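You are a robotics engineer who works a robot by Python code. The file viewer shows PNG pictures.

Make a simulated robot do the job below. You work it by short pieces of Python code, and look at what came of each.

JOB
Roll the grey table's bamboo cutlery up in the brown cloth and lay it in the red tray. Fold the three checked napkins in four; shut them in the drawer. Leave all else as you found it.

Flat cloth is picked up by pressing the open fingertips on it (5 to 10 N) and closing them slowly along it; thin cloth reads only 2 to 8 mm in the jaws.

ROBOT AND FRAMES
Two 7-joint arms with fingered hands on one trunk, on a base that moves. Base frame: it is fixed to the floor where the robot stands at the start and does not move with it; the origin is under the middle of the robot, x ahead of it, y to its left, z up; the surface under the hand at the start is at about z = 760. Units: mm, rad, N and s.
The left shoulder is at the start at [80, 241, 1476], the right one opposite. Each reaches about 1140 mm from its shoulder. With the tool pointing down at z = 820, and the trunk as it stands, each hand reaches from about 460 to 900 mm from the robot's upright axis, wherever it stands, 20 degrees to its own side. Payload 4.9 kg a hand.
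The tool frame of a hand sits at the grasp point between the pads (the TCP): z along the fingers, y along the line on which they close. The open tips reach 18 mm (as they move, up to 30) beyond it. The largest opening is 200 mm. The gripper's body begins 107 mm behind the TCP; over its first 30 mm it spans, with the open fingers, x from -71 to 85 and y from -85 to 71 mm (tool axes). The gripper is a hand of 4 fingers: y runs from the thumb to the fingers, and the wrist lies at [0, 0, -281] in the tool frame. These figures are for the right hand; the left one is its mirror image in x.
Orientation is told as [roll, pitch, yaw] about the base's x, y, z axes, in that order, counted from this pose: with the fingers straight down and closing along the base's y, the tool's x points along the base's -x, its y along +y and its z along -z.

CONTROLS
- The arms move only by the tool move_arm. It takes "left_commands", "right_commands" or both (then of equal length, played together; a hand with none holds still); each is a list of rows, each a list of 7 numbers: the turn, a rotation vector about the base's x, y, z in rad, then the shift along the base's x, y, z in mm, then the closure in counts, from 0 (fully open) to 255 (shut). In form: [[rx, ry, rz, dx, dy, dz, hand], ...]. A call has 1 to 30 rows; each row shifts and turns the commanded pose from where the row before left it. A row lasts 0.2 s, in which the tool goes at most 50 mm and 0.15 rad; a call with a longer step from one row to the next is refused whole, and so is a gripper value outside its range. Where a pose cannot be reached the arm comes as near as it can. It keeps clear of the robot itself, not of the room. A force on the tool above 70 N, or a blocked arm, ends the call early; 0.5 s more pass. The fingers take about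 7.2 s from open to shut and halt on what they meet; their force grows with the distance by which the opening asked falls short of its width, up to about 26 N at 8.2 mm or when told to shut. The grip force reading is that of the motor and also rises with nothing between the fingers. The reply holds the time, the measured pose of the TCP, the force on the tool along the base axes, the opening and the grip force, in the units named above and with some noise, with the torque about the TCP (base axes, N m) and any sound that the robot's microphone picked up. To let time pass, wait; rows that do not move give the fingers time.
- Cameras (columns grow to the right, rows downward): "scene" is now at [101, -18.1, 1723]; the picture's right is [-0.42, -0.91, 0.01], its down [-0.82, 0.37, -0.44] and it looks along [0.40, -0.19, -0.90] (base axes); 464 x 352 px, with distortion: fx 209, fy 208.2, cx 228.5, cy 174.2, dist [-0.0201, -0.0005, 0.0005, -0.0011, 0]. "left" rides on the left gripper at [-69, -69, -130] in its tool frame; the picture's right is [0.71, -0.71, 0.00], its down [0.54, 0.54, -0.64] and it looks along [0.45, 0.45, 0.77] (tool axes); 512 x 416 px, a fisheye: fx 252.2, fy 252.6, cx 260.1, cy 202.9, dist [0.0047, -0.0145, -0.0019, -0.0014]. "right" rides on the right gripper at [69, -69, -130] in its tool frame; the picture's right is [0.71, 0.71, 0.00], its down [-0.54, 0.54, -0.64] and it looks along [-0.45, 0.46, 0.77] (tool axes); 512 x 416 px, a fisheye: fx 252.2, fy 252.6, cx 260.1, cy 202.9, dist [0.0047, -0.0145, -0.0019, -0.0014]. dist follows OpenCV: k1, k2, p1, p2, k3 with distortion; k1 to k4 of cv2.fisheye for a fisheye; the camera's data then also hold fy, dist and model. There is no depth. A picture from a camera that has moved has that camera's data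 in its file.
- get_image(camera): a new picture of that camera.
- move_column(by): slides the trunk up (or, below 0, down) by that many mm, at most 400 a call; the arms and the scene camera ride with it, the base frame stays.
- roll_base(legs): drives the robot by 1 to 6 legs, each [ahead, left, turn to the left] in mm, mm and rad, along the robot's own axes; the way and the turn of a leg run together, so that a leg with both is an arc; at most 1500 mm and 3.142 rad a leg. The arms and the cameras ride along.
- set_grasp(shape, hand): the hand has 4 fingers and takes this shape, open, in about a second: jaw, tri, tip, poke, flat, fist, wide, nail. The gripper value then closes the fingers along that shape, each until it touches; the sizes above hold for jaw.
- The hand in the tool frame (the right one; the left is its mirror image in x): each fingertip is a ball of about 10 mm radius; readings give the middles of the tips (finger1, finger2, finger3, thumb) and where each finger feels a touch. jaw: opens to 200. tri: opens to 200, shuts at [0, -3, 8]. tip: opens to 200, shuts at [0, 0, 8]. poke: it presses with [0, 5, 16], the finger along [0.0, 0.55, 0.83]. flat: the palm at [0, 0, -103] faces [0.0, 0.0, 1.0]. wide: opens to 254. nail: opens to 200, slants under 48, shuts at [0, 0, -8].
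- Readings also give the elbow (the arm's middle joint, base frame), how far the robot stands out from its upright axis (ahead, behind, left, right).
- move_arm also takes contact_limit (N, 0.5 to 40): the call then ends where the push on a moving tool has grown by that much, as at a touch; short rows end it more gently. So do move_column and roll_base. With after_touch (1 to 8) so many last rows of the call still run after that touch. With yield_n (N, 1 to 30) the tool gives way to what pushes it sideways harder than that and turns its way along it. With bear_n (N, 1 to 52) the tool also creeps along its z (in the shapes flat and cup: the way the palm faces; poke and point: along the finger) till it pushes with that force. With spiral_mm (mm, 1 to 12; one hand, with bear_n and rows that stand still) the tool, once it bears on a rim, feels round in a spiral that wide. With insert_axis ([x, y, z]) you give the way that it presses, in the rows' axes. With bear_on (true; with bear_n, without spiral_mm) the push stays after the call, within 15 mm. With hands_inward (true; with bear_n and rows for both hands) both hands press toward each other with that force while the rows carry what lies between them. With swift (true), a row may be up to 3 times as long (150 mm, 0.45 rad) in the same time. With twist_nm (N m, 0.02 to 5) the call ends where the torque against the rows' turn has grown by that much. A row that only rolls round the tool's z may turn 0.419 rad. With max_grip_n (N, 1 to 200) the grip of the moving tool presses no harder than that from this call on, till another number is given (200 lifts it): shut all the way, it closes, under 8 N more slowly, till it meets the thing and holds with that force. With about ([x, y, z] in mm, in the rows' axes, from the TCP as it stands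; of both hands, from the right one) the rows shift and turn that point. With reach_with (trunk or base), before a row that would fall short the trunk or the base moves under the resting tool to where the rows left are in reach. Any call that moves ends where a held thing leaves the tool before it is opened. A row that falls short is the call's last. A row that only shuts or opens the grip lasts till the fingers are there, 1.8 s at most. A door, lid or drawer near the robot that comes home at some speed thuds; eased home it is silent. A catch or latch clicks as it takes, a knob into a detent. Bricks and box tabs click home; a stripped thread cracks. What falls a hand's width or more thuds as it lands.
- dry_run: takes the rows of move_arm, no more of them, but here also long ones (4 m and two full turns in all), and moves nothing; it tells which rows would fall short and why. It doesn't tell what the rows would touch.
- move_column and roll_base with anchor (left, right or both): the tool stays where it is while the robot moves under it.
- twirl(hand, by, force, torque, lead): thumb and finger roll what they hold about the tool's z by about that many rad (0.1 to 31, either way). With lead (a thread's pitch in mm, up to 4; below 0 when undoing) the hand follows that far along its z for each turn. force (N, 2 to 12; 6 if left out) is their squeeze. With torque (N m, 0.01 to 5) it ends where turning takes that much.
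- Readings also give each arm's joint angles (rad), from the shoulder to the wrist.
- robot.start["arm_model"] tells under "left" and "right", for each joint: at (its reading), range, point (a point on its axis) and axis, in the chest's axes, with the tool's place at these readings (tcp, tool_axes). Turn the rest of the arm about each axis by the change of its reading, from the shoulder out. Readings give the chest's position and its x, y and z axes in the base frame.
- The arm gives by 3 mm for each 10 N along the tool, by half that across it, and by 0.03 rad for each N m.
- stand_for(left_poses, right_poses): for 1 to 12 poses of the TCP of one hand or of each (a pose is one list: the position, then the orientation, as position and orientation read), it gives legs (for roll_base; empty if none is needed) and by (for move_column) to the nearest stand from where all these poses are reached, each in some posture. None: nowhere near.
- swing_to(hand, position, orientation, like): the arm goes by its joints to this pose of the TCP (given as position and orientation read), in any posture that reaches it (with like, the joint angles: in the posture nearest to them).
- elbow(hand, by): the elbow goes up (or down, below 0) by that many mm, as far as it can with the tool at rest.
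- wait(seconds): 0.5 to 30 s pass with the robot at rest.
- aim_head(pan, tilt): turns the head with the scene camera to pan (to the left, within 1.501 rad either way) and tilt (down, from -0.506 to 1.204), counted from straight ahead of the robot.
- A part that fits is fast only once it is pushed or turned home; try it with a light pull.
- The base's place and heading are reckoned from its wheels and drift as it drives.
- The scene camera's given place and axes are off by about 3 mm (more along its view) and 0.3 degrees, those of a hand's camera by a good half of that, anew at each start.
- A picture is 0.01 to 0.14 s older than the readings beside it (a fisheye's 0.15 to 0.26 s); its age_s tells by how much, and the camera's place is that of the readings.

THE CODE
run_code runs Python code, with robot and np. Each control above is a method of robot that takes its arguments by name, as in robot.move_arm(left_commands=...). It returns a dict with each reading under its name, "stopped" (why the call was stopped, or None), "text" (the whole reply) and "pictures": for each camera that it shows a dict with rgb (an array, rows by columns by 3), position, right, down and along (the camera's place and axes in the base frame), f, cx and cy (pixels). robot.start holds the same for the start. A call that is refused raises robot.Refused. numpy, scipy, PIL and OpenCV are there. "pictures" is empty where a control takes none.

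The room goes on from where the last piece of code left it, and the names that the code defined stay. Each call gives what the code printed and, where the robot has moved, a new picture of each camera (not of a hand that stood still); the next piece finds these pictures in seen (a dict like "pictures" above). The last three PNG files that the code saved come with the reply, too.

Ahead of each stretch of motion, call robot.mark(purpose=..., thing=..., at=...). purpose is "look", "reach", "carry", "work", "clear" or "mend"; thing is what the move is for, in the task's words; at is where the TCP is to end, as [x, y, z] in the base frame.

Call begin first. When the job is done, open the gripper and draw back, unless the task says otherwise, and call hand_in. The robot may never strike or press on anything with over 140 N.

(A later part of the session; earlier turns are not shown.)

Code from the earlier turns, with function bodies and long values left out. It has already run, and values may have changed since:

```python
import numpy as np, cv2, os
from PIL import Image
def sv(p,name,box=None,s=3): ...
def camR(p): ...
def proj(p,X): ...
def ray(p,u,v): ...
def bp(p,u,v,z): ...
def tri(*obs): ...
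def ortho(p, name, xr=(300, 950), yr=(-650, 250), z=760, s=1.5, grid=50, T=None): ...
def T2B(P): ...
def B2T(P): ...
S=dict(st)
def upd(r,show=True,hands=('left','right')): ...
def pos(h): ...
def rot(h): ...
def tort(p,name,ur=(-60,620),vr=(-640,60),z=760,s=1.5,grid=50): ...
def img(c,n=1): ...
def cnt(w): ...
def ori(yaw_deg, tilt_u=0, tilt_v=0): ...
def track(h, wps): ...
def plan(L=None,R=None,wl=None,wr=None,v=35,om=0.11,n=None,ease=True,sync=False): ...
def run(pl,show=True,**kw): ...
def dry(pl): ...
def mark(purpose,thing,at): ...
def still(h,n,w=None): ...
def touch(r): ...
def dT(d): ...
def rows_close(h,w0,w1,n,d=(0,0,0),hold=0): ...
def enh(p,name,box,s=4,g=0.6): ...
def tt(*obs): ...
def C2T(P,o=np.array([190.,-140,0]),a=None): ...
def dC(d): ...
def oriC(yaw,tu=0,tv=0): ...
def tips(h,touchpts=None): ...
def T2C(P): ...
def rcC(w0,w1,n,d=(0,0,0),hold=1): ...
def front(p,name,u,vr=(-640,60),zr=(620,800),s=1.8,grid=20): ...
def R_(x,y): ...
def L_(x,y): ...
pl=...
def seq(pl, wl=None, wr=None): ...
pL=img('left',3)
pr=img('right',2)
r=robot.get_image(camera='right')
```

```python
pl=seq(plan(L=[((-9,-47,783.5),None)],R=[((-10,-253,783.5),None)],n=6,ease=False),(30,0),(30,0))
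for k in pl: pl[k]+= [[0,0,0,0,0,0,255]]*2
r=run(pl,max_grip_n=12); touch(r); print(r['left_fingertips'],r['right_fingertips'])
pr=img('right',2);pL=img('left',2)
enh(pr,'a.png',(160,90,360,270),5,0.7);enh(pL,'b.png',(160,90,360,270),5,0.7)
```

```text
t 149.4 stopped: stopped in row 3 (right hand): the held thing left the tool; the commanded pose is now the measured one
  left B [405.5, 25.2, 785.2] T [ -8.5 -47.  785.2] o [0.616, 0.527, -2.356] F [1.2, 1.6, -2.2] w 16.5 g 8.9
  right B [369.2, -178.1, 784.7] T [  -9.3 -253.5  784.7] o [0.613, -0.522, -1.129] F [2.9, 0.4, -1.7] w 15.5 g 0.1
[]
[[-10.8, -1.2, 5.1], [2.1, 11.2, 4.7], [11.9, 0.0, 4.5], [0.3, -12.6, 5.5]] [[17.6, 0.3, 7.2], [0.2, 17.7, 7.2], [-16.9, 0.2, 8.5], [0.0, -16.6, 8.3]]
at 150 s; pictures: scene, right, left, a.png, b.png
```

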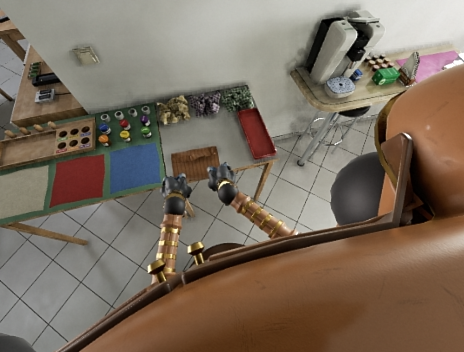

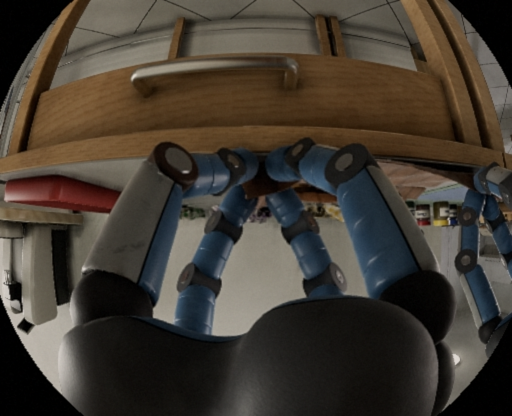

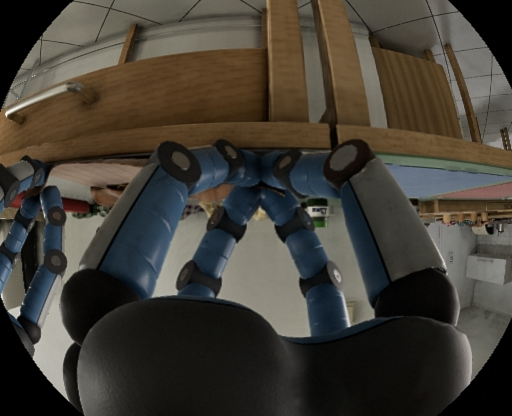

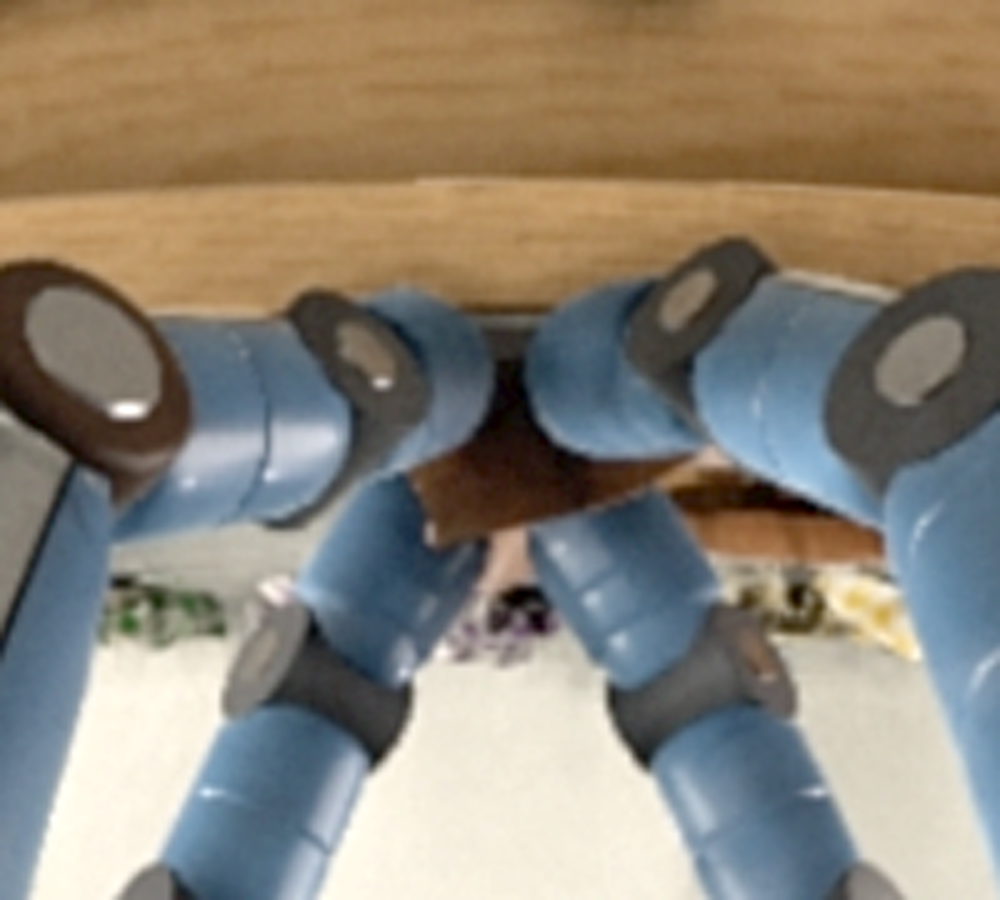

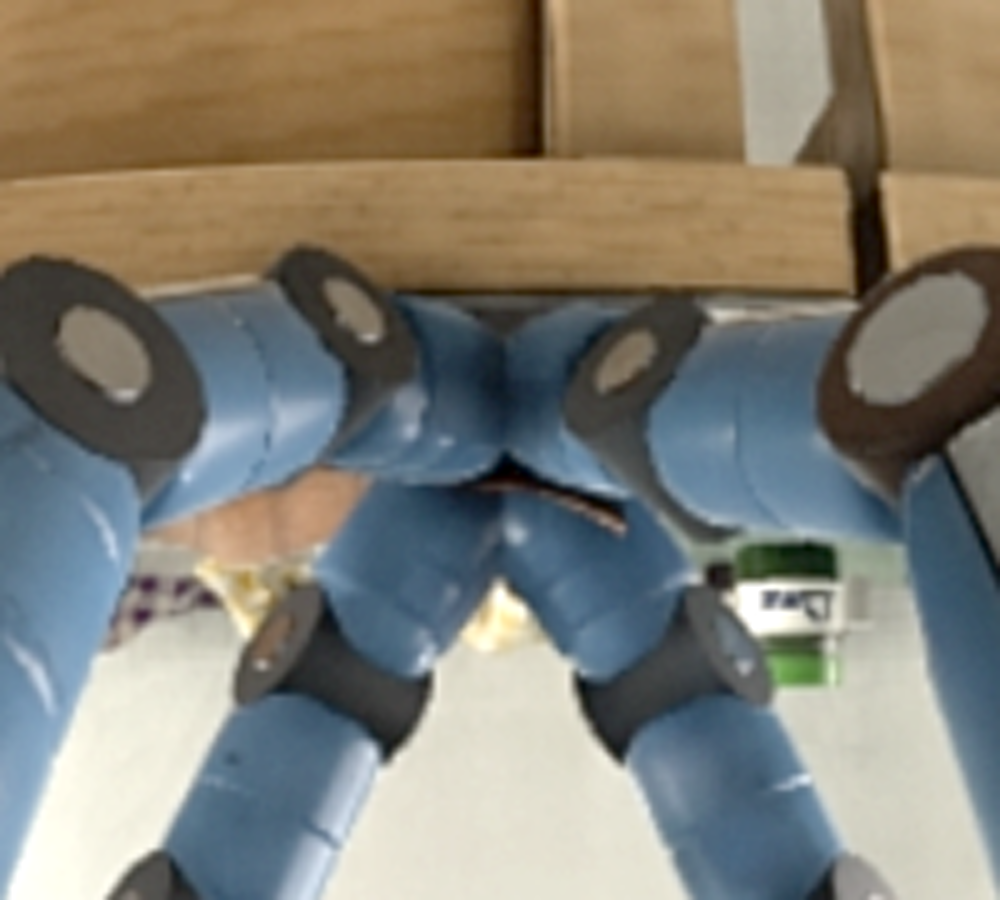

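```python
r=run({**still('left',1,0),**still('right',1,0)},max_grip_n=12); touch(r); print(r['left_fingertips'],r['right_fingertips'])
pr=img('right',2);pL=img('left',2)
enh(pr,'a.png',(160,90,360,270),5,0.7);enh(pL,'b.png',(160,90,360,270),5,0.7)
```

```text
t 151.1 stopped: None
  left B [405.4, 25.3, 785.3] T [ -8.7 -46.9 785.3] o [0.616, 0.527, -2.356] F [1.3, 1.5, -2.1] w 15.2 g 11.9
  right B [368.4, -177.5, 785.2] T [ -10.2 -253.   785.2] o [0.611, -0.522, -1.128] F [1.6, 1.8, 0.4] w 0.0 g 12.0
[]
[[-10.7, -1.8, 5.3], [1.4, 11.3, 5.4], [11.9, 0.7, 5.5], [0.2, -11.8, 5.0]] [[9.9, -0.3, 12.9], [-2.0, 10.1, 13.2], [-12.1, -0.1, 11.4], [0.1, -11.1, 11.2]]
at 151 s; pictures: scene, right, a.png, b.png
```

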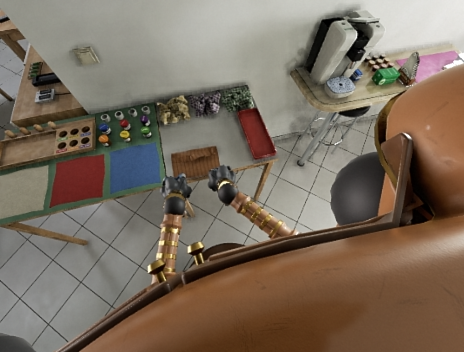

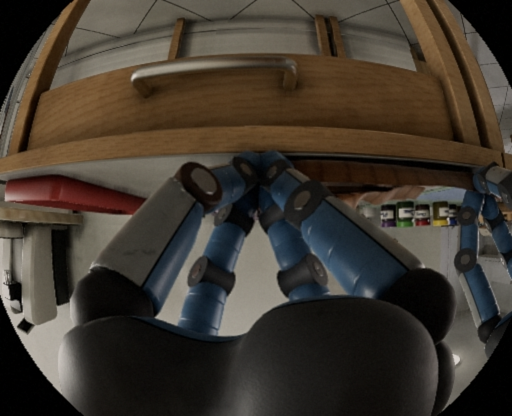

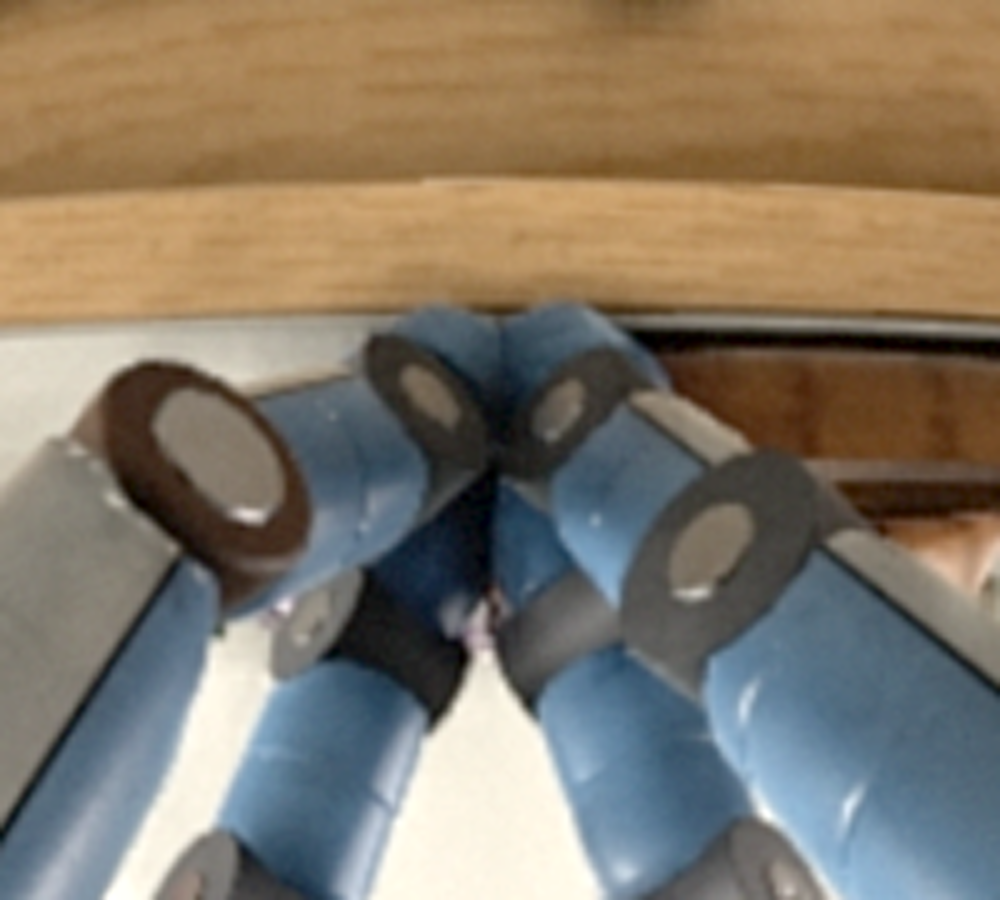

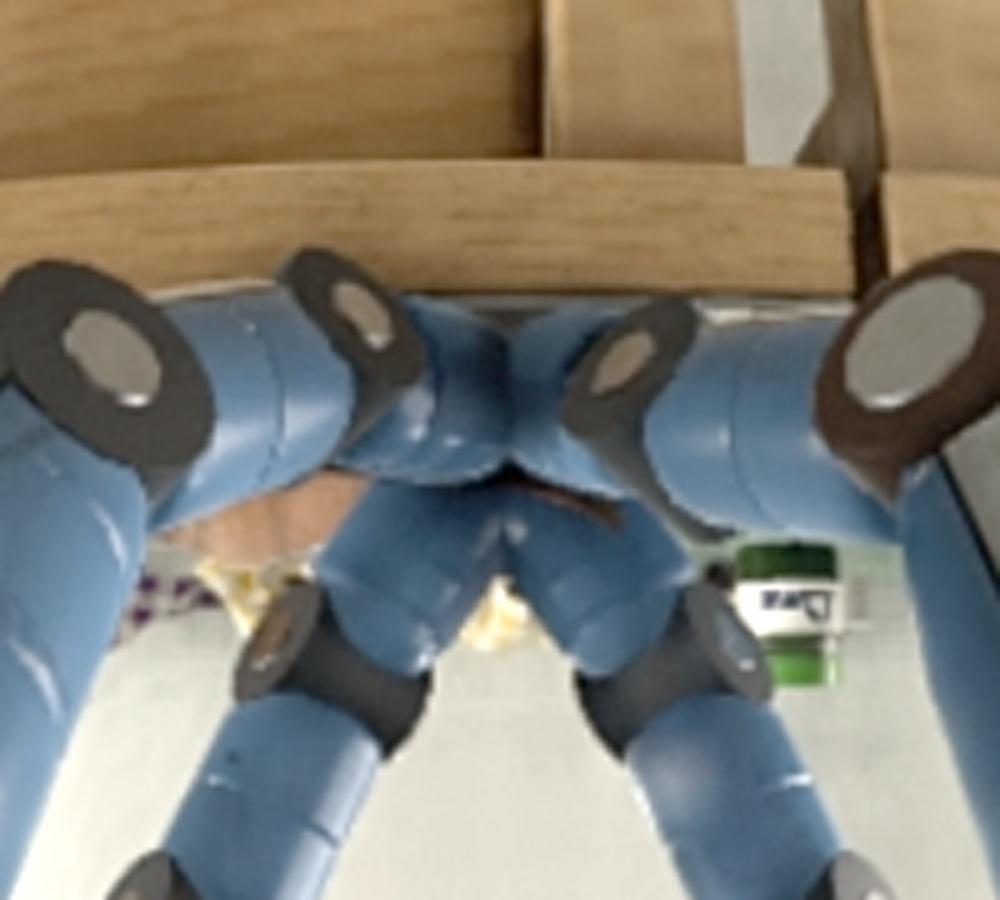

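```python
def viaE(E,v,yaw,L):
    out=[]
    for u,z,t in E:
        a=np.radians(t); out.append(((u-L*np.sin(a),v,z+L*np.cos(a)),ori(yaw,t)))
    return out
mark('work','brown cloth: wrap it over the bundle',(150,-251,850))
E=[(24,803,38),(57,835,26),(100,848,13),(148,833,0)]
pl=plan(L=viaE(E,-49,-135,15),R=viaE(E,-251,-45,22),v=12,om=0.06,sync=True)
dry(pl); r=run(pl); touch(r)
pr=img('right',2);pL=img('left',2);ps=img('scene',4)
enh(pr,'a.png',(130,30,512,300),3,0.8);enh(pL,'b.png',(0,30,390,300),3,0.8); sv(ps,'c.png',(150,110,290,230),7)
```

```text
dry: 19 every row is in reach
left fingertips at the last pose, as now bent (base frame): [[549.0, -8.0, 843.0], [566.0, -12.0, 843.0], [569.0, 3.0, 843.0], [552.0, 6.0, 843.0]]
right fingertips at the last pose, as now bent (base frame): [[519.0, -195.0, 842.0], [535.0, -199.0, 842.0], [533.0, -213.0, 843.0], [517.0, -209.0, 843.0]]
t 155.4 stopped: None
  left B [559.3, -3.7, 848.0] T [147.9 -49.  848. ] o [-0.004, -0.004, -2.531] F [0.8, -1.5, -3.5] w 15.2 g 12.1
  right B [525.2, -203.4, 855.0] T [ 148.7 -251.6  855. ] o [0.004, -0.002, -0.956] F [0.2, -1.5, -1.9] w 0.0 g 11.8
[]
at 155 s; pictures: scene, right, left, a.png, b.png, c.png
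```

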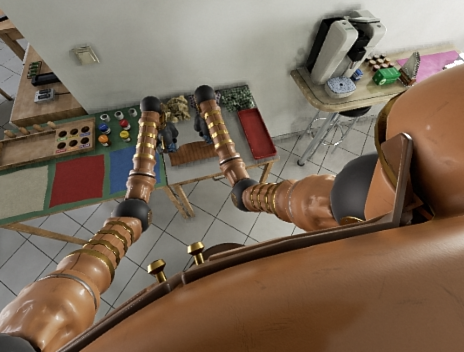

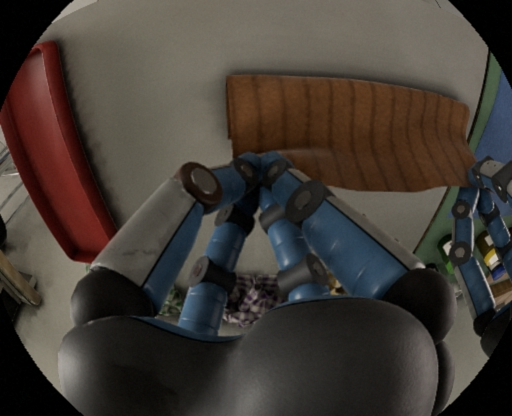

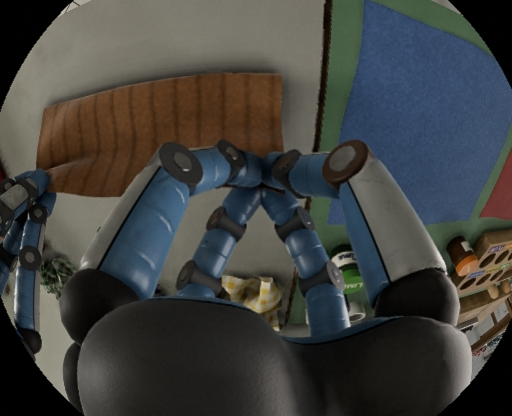

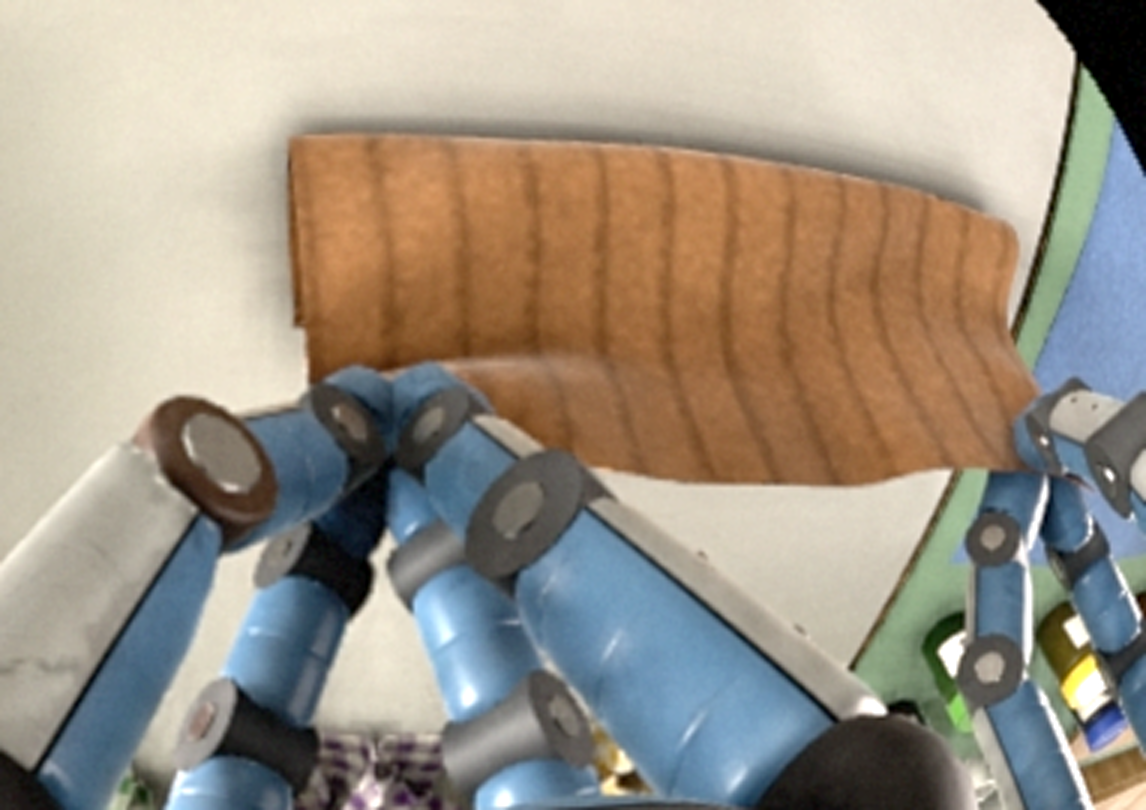

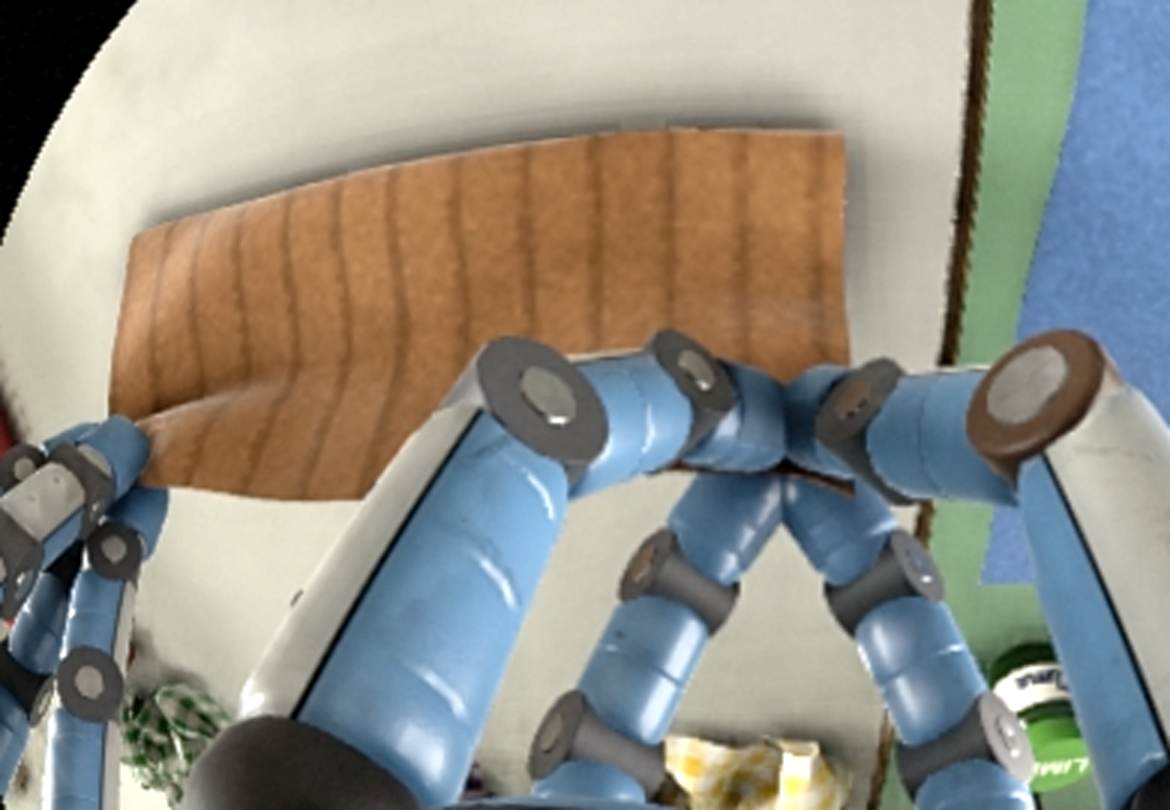

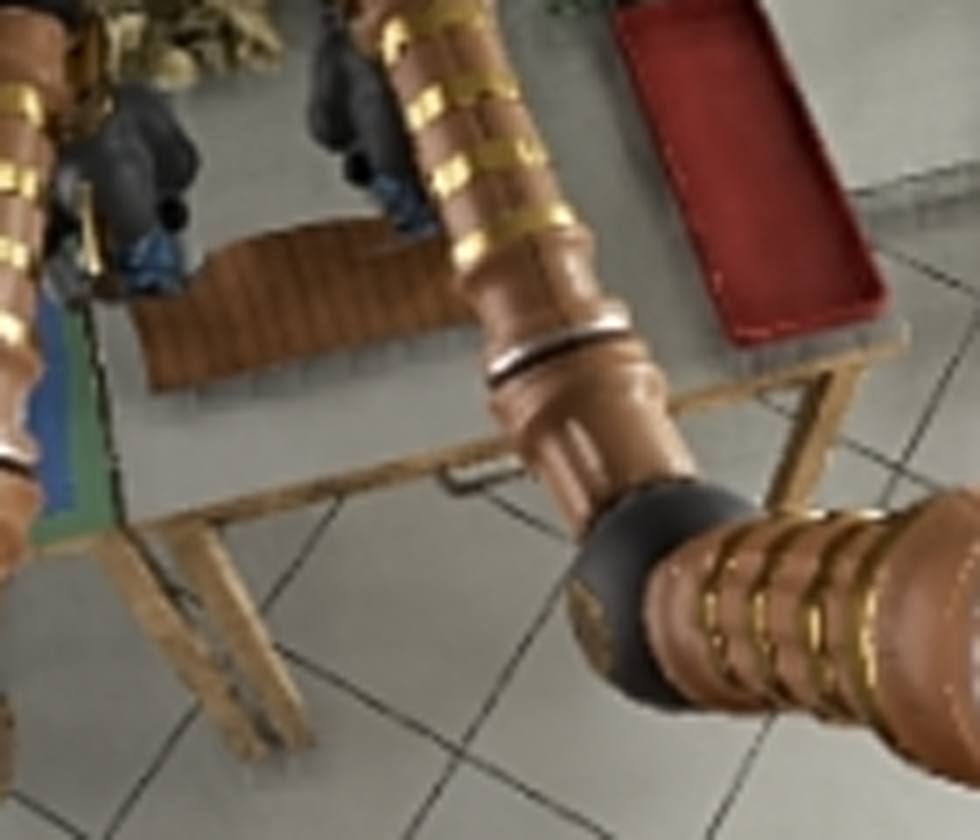

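```python
def R_(x,y): return (pr,130+(x+.5)/3-.5,30+(y+.5)/3-.5)
def L_(x,y): return (pL,(x+.5)/3-.5,30+(y+.5)/3-.5)
print('front R',tt(R_(292,137),L_(135,240)),'front L',tt(R_(1015,228),L_(843,132)))
E=[(168,815,-4),(180,793,-8)]
pl=plan(L=viaE(E,-49,-135,15),R=viaE(E,-251,-45,22),v=8,om=0.06,sync=True)
dry(pl); r=run(pl); touch(r)
pr=img('right',2);pL=img('left',2)
enh(pr,'a.png',(130,30,512,300),3,0.8);enh(pL,'b.png',(0,30,390,300),3,0.8)
a=tort(pr,None,(40,240),(-320,20),772,2.2,20)
b=tort(pL,None,(40,240),(-320,20),772,2.2,20)
Image.fromarray(np.hstack([a,b])).save('c.png')
```

```text
front R (array([  92.2, -279. ,  773.1]), array([0.5, 0.5])) front L (array([ 90.3, -32.9, 776.5]), array([2.1, 2.1]))
dry: 9 every row is in reach
left fingertips at the last pose, as now bent (base frame): [[583.0, -13.0, 805.0], [599.0, -18.0, 802.0], [602.0, -2.0, 802.0], [586.0, 1.0, 804.0]]
right fingertips at the last pose, as now bent (base frame): [[551.0, -200.0, 803.0], [567.0, -204.0, 801.0], [565.0, -217.0, 801.0], [550.0, -214.0, 805.0]]
t 157.6 stopped: None
  left B [594.0, -10.4, 807.2] T [183.3 -49.6 807.2] o [-0.101, -0.103, -2.524] F [0.6, -1.4, -1.9] w 14.9 g 11.9
  right B [559.8, -208.0, 813.3] T [ 183.6 -250.1  813.3] o [-0.101, 0.099, -0.965] F [0.3, -1.3, -1.5] w 0.0 g 11.8
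[]
at 158 s; pictures: scene, right, left, a.png, b.png, c.png
```

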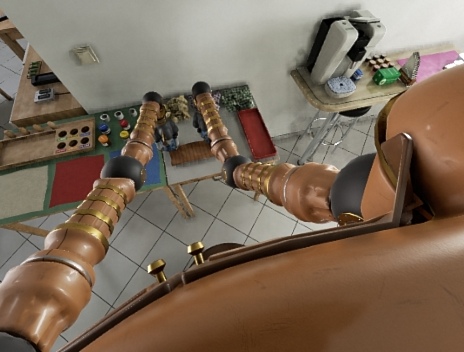

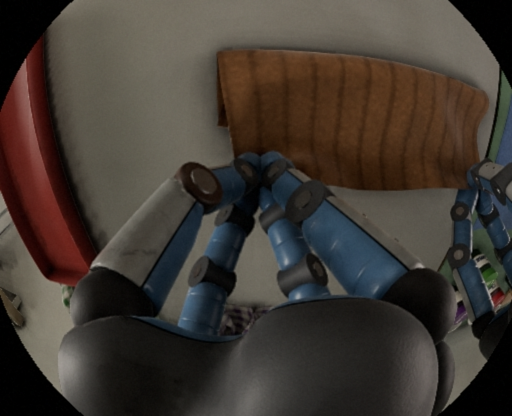

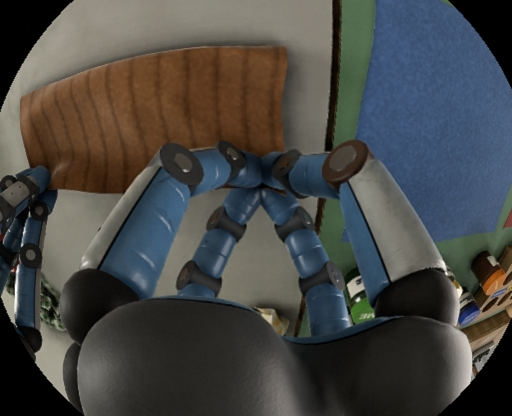

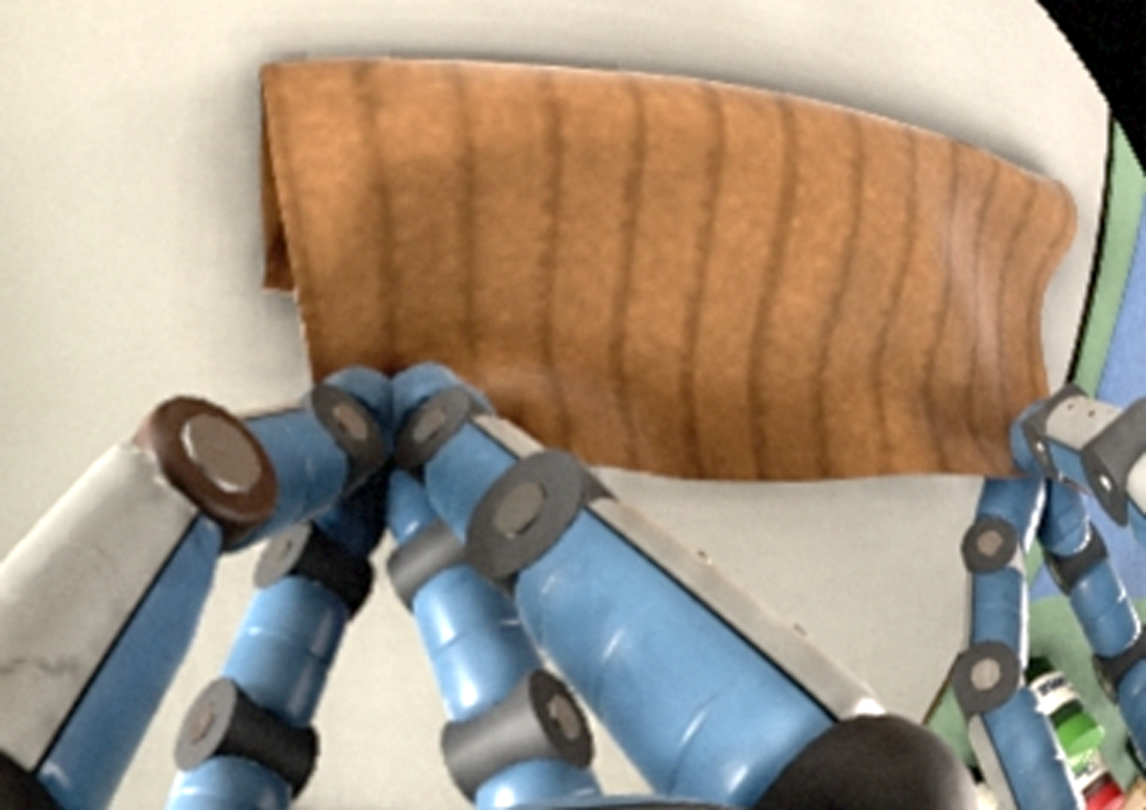

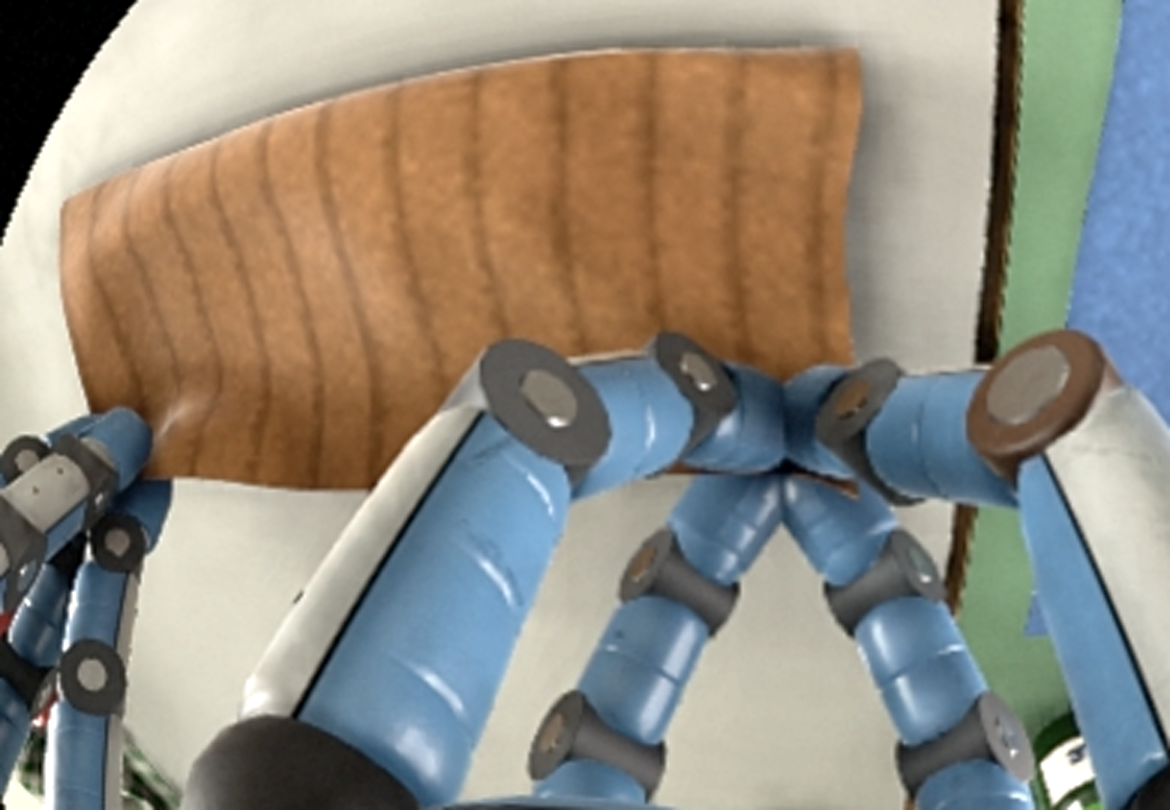

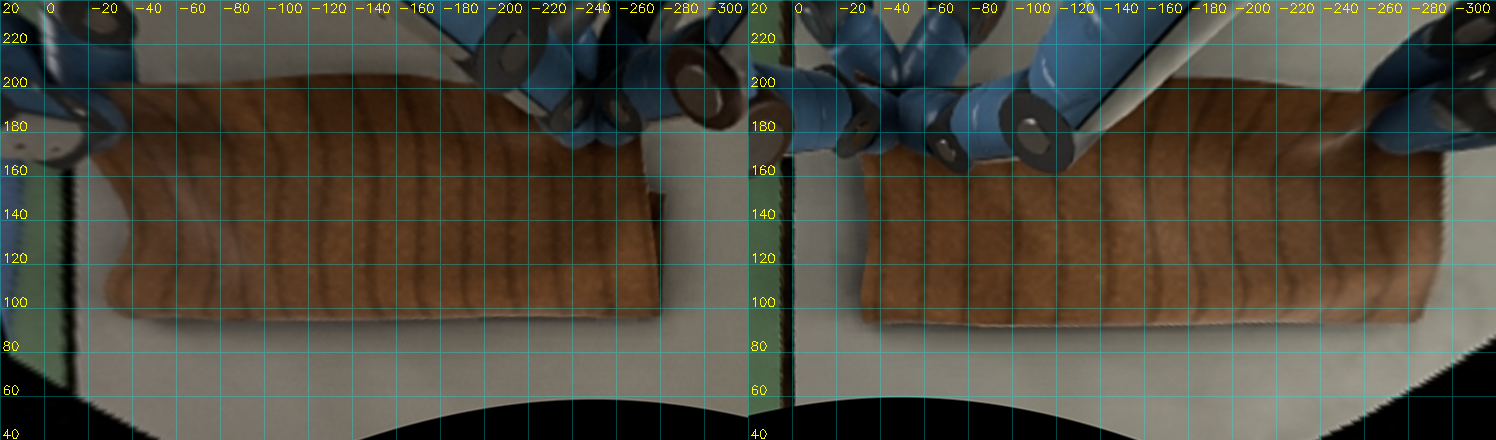

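```python
E=[(192,781,-8),(198,773,-6)]
pl=plan(L=viaE(E,-49,-135,15),R=viaE(E,-251,-45,22),v=5,om=0.06,sync=True)
dry(pl); r=run(pl); touch(r)
pr=img('right',2);pL=img('left',2)
a=tort(pr,None,(40,240),(-320,20),772,2.2,20)
b=tort(pL,None,(40,240),(-320,20),772,2.2,20)
Image.fromarray(np.hstack([a,b])).save('c.png')
```

```text
dry: 8 left hand would fall short: row 2, 3, 4 (row 2: the arm is stretched; short by 4.0 mm and 0.0 rad; the last pose is in reach with the trunk moved by -50.0 mm; with reach_with the robot looks for a place from which the rows are in reach)
left fingertips at the last pose, as now bent (base frame): [[599.0, -15.0, 785.0], [616.0, -20.0, 783.0], [619.0, -5.0, 783.0], [602.0, -1.0, 785.0]]
right fingertips at the last pose, as now bent (base frame): [[568.0, -204.0, 784.0], [585.0, -207.0, 783.0], [582.0, -221.0, 783.0], [567.0, -218.0, 786.0]]
t 158.7 stopped: None
  left B [594.3, -9.8, 807.1] T [183.5 -48.9 807.1] o [-0.101, -0.103, -2.524] F [0.6, -1.2, -0.9] w 14.9 g 11.6
  right B [564.5, -209.4, 811.4] T [ 188.5 -250.7  811.4] o [-0.1, 0.098, -0.965] F [-0.2, 0.3, -1.2] w 0.0 g 12.3
[]
at 159 s; pictures: scene, right, c.png
```

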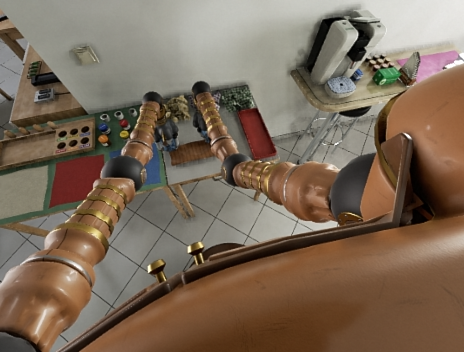

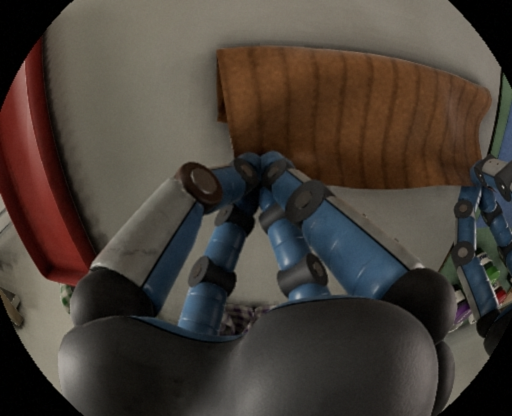

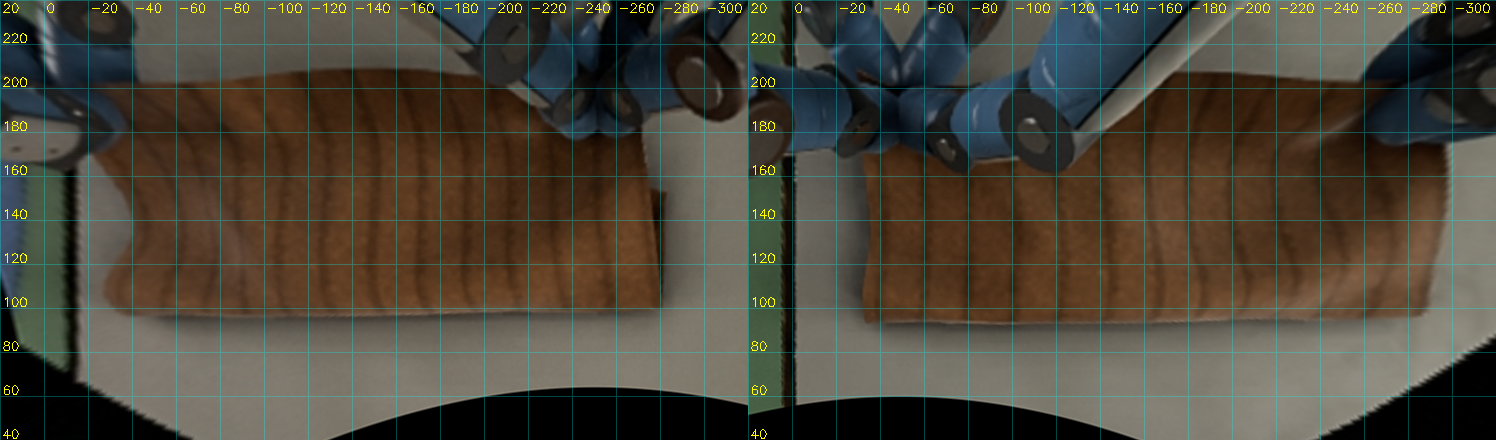

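```python
def ok(pl):
    r=dry(pl); return 'every row is in reach' in r['text']
r=upd(robot.move_column(by=-120,anchor='both'))
E=[(192,781,-8),(198,773,-6)]
pl=plan(L=viaE(E,-49,-135,15),R=viaE(E,-251,-45,22),v=5,om=0.06,sync=True)
if ok(pl):
    r=run(pl); touch(r)
pr=img('right',2);pL=img('left',2)
a=tort(pr,None,(40,240),(-320,20),772,2.2,20)
b=tort(pL,None,(40,240),(-320,20),772,2.2,20)
Image.fromarray(np.hstack([a,b])).save('c.png')
```

```text
t 159.8 stopped: None
  left B [595.7, -10.3, 806.3] T [184.9 -49.2 806.3] o [-0.11, -0.11, -2.522] F [1.2, -1.5, 0.0] w 14.9 g 12.0
  right B [563.6, -209.6, 811.5] T [ 187.6 -251.1  811.5] o [-0.1, 0.098, -0.965] F [0.2, -0.6, -1.9] w 0.0 g 12.2
dry: 7 left hand would fall short: row 3 (row 3: the arm is stretched; short by 5.0 mm and 0.0 rad; the last pose is in reach with the trunk moved by -50.0 mm; with reach_with the robot looks for a place from which the rows are in reach)
left fingertips at the last pose, as now bent (base frame): [[598.0, -15.0, 785.0], [614.0, -20.0, 783.0], [618.0, -5.0, 783.0], [600.0, -1.0, 785.0]]
right fingertips at the last pose, as now bent (base frame): [[568.0, -204.0, 784.0], [584.0, -207.0, 782.0], [582.0, -220.0, 782.0], [566.0, -217.0, 785.0]]
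at 160 s; pictures: scene, c.png
```

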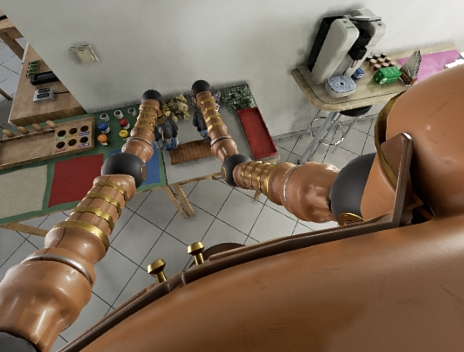

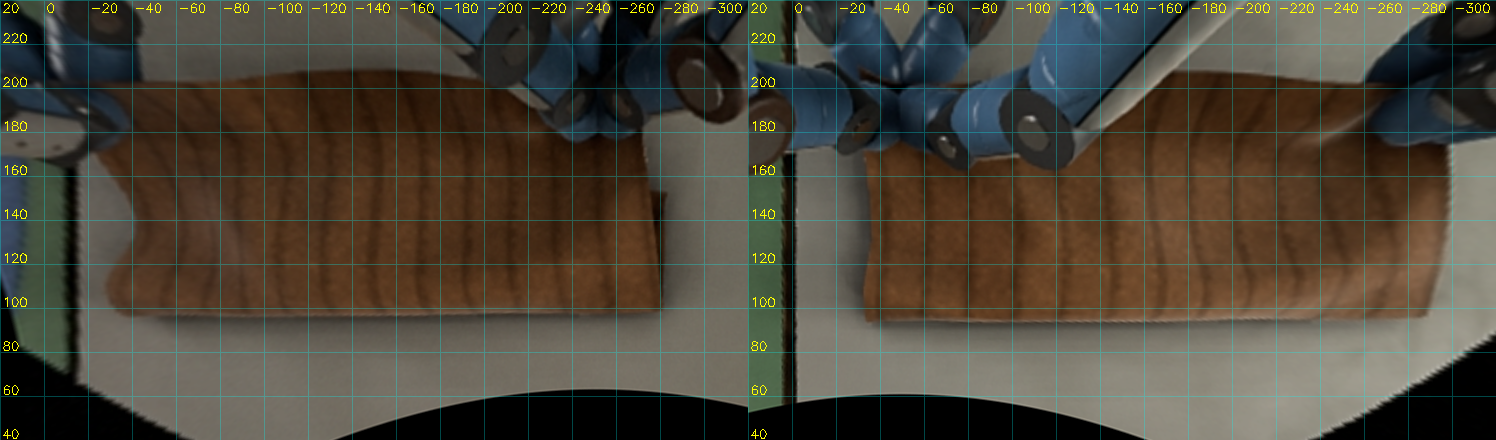

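```python
print(S['text'])
```

```text
time: 159.8
left_position: [595.7, -10.3, 806.3]
left_orientation: [-0.11, -0.11, -2.522]
left_ft_force: [1.2, -1.5, 0.0]
left_moment: [0.27, 0.15, -0.07]
left_width: 14.9
left_grasp_force: 12.0
left_shape: jaw
left_fingertips: [[-10.1, -2.2, 4.4], [1.4, 11.3, 5.4], [12.2, 0.8, 4.8], [0.2, -11.8, 5.0]]
left_joint angles: [-0.323, 0.883, -0.089, 0.482, 0.093, -1.504, -0.59]
left_elbow: [254.0, 118.0, 1219.0]
left hand out of reach, approached as far as the arm can: row 1
right_position: [563.6, -209.6, 811.5]
right_orientation: [-0.1, 0.098, -0.965]
right_ft_force: [0.2, -0.6, -1.9]
right_moment: [0.27, 0.1, 0.03]
right_width: 0.0
right_grasp_force: 12.2
right_shape: jaw
right_fingertips: [[9.9, -0.3, 12.9], [-1.8, 10.4, 13.4], [-12.3, 1.1, 12.4], [-0.2, -10.4, 11.0]]
right_joint angles: [-0.265, 0.586, 0.421, 1.075, -0.213, -1.744, -0.717]
right_elbow: [174.0, -186.0, 1119.0]
trunk travel left (down, up): [-488.0, 352.0]
robot x, y, heading: [-176.5, -1.3, -0.007]
stands out: [870.0, 300.0, 350.0, 330.0]
chest position: [-158.1, 6.5, 1471.6]
chest axes: [[0.9999, -0.0045, -0.0137], [0.0045, 1.0, -0.0042], [0.0137, 0.0042, 0.9999]]
head pan, tilt: [-0.433, 1.108]
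at 160 s; pictures: none, as the robot has not moved
```

```python
E=[(192,781,0),(198,773,2)]
pl=plan(L=viaE(E,-49,-135,15),R=viaE(E,-251,-45,22),v=5,om=0.05,sync=True)
if ok(pl):
    r=run(pl); touch(r)
pr=img('right',2);pL=img('left',2)
a=tort(pr,None,(40,240),(-320,20),772,2.2,20)
b=tort(pL,None,(40,240),(-320,20),772,2.2,20)
Image.fromarray(np.hstack([a,b])).save('c.png')
```

```text
dry: 8 every row is in reach
left fingertips at the last pose, as now bent (base frame): [[597.0, -15.0, 784.0], [613.0, -20.0, 785.0], [616.0, -5.0, 785.0], [599.0, -1.0, 784.0]]
right fingertips at the last pose, as now bent (base frame): [[567.0, -203.0, 782.0], [583.0, -206.0, 783.0], [581.0, -220.0, 783.0], [565.0, -217.0, 784.0]]
t 162.2 stopped: None
  left B [607.0, -12.7, 793.0] T [196.5 -49.6 793. ] o [-0.07, -0.063, -2.524] F [2.4, 0.7, -0.4] w 14.9 g 12.0
  right B [572.6, -210.9, 794.7] T [ 196.7 -250.8  794.7] o [0.021, -0.019, -0.956] F [1.1, 0.7, -2.2] w 0.0 g 11.9
[]
at 162 s; pictures: scene, right, left, c.png
```

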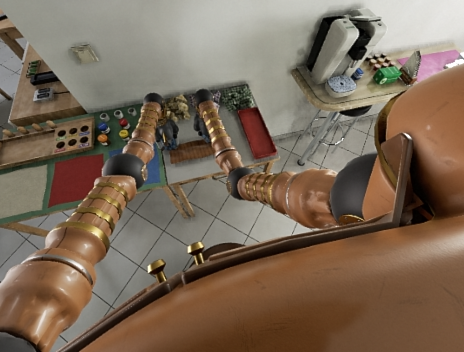

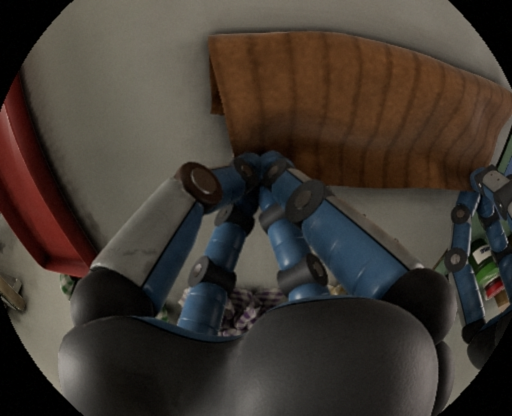

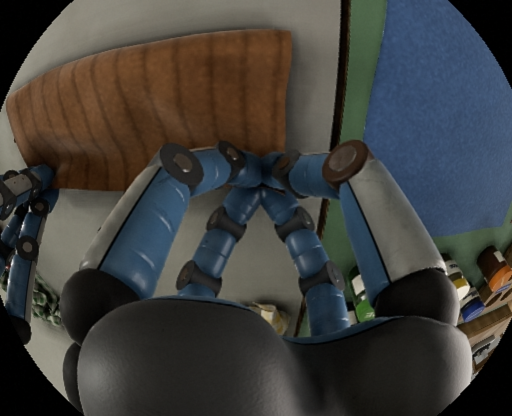

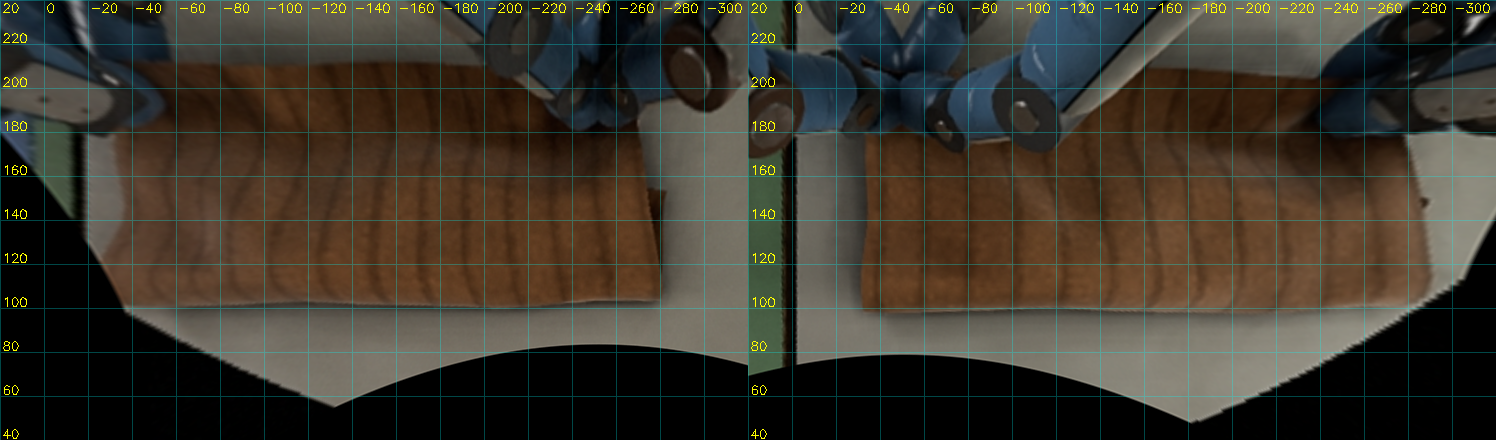

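```python
mark('clear','brown cloth',(200,-250,840))
r=run({**still('left',1,34),**still('right',1,34)})
pl=plan(L=[((200,-48,815),ori(-135,3)),((150,20,870),ori(-135,8)),((110,110,880),ori(-135,8))],R=[((201,-251,815),None),((180,-235,850),None),((131,-155,850),ori(-45))],wr=None,v=22,sync=True)
for i,row in enumerate(pl['right_commands']):
    if i>=3: row[6]=cnt(112)
mark('reach','cutlery roll',(131,-155,850))
if ok(pl): r=run(pl)
r=run(still('right',1,112))
pr=img('right',4);pL=img('left',4)
ims=[]
for z in (761,775,790):
    ims.append(np.hstack([tort(pr,None,(70,240),(-310,10),z,2.2,20),tort(pL,None,(70,240),(-310,10),z,2.2,20)]))
Image.fromarray(np.vstack(ims)).save('c.png')
enh(pL,'b.png',(0,100,200,240),6,0.8)
```

```text
t 164.3 stopped: None
  left B [607.0, -12.8, 792.9] T [196.5 -49.7 792.9] o [-0.07, -0.065, -2.524] F [2.4, 0.7, -0.4] w 33.7 g 0.1
  right B [572.9, -210.7, 796.1] T [ 197.  -250.5  796.1] o [0.021, -0.019, -0.956] F [1.1, 0.5, -2.0] w 34.3 g 0.1
dry: 13 left hand would fall short: row 1, 2, 3, 4, 5, 6, 7, 8, 9, 10, 11, 12 (row 1: joint 4 at its end (1 is at the shoulder); short by 5.0 mm and 0.035 rad; another posture of the arm reaches the last pose; with reach_with the robot looks for a place from which the rows are in reach)
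left fingertips at the last pose, as now bent (base frame): [[526.0, 145.0, 871.0], [563.0, 138.0, 877.0], [569.0, 175.0, 877.0], [533.0, 182.0, 871.0]]
right fingertips at the last pose, as now bent (base frame): [[509.0, -83.0, 841.0], [546.0, -90.0, 841.0], [540.0, -128.0, 841.0], [502.0, -121.0, 841.0]]
t 165.7 stopped: None
  right B [572.8, -211.0, 795.7] T [ 196.9 -250.8  795.7] o [0.021, -0.019, -0.956] F [1.0, 0.3, -1.8] w 111.5 g 0.1
at 166 s; pictures: scene, right, left, c.png, b.png
```

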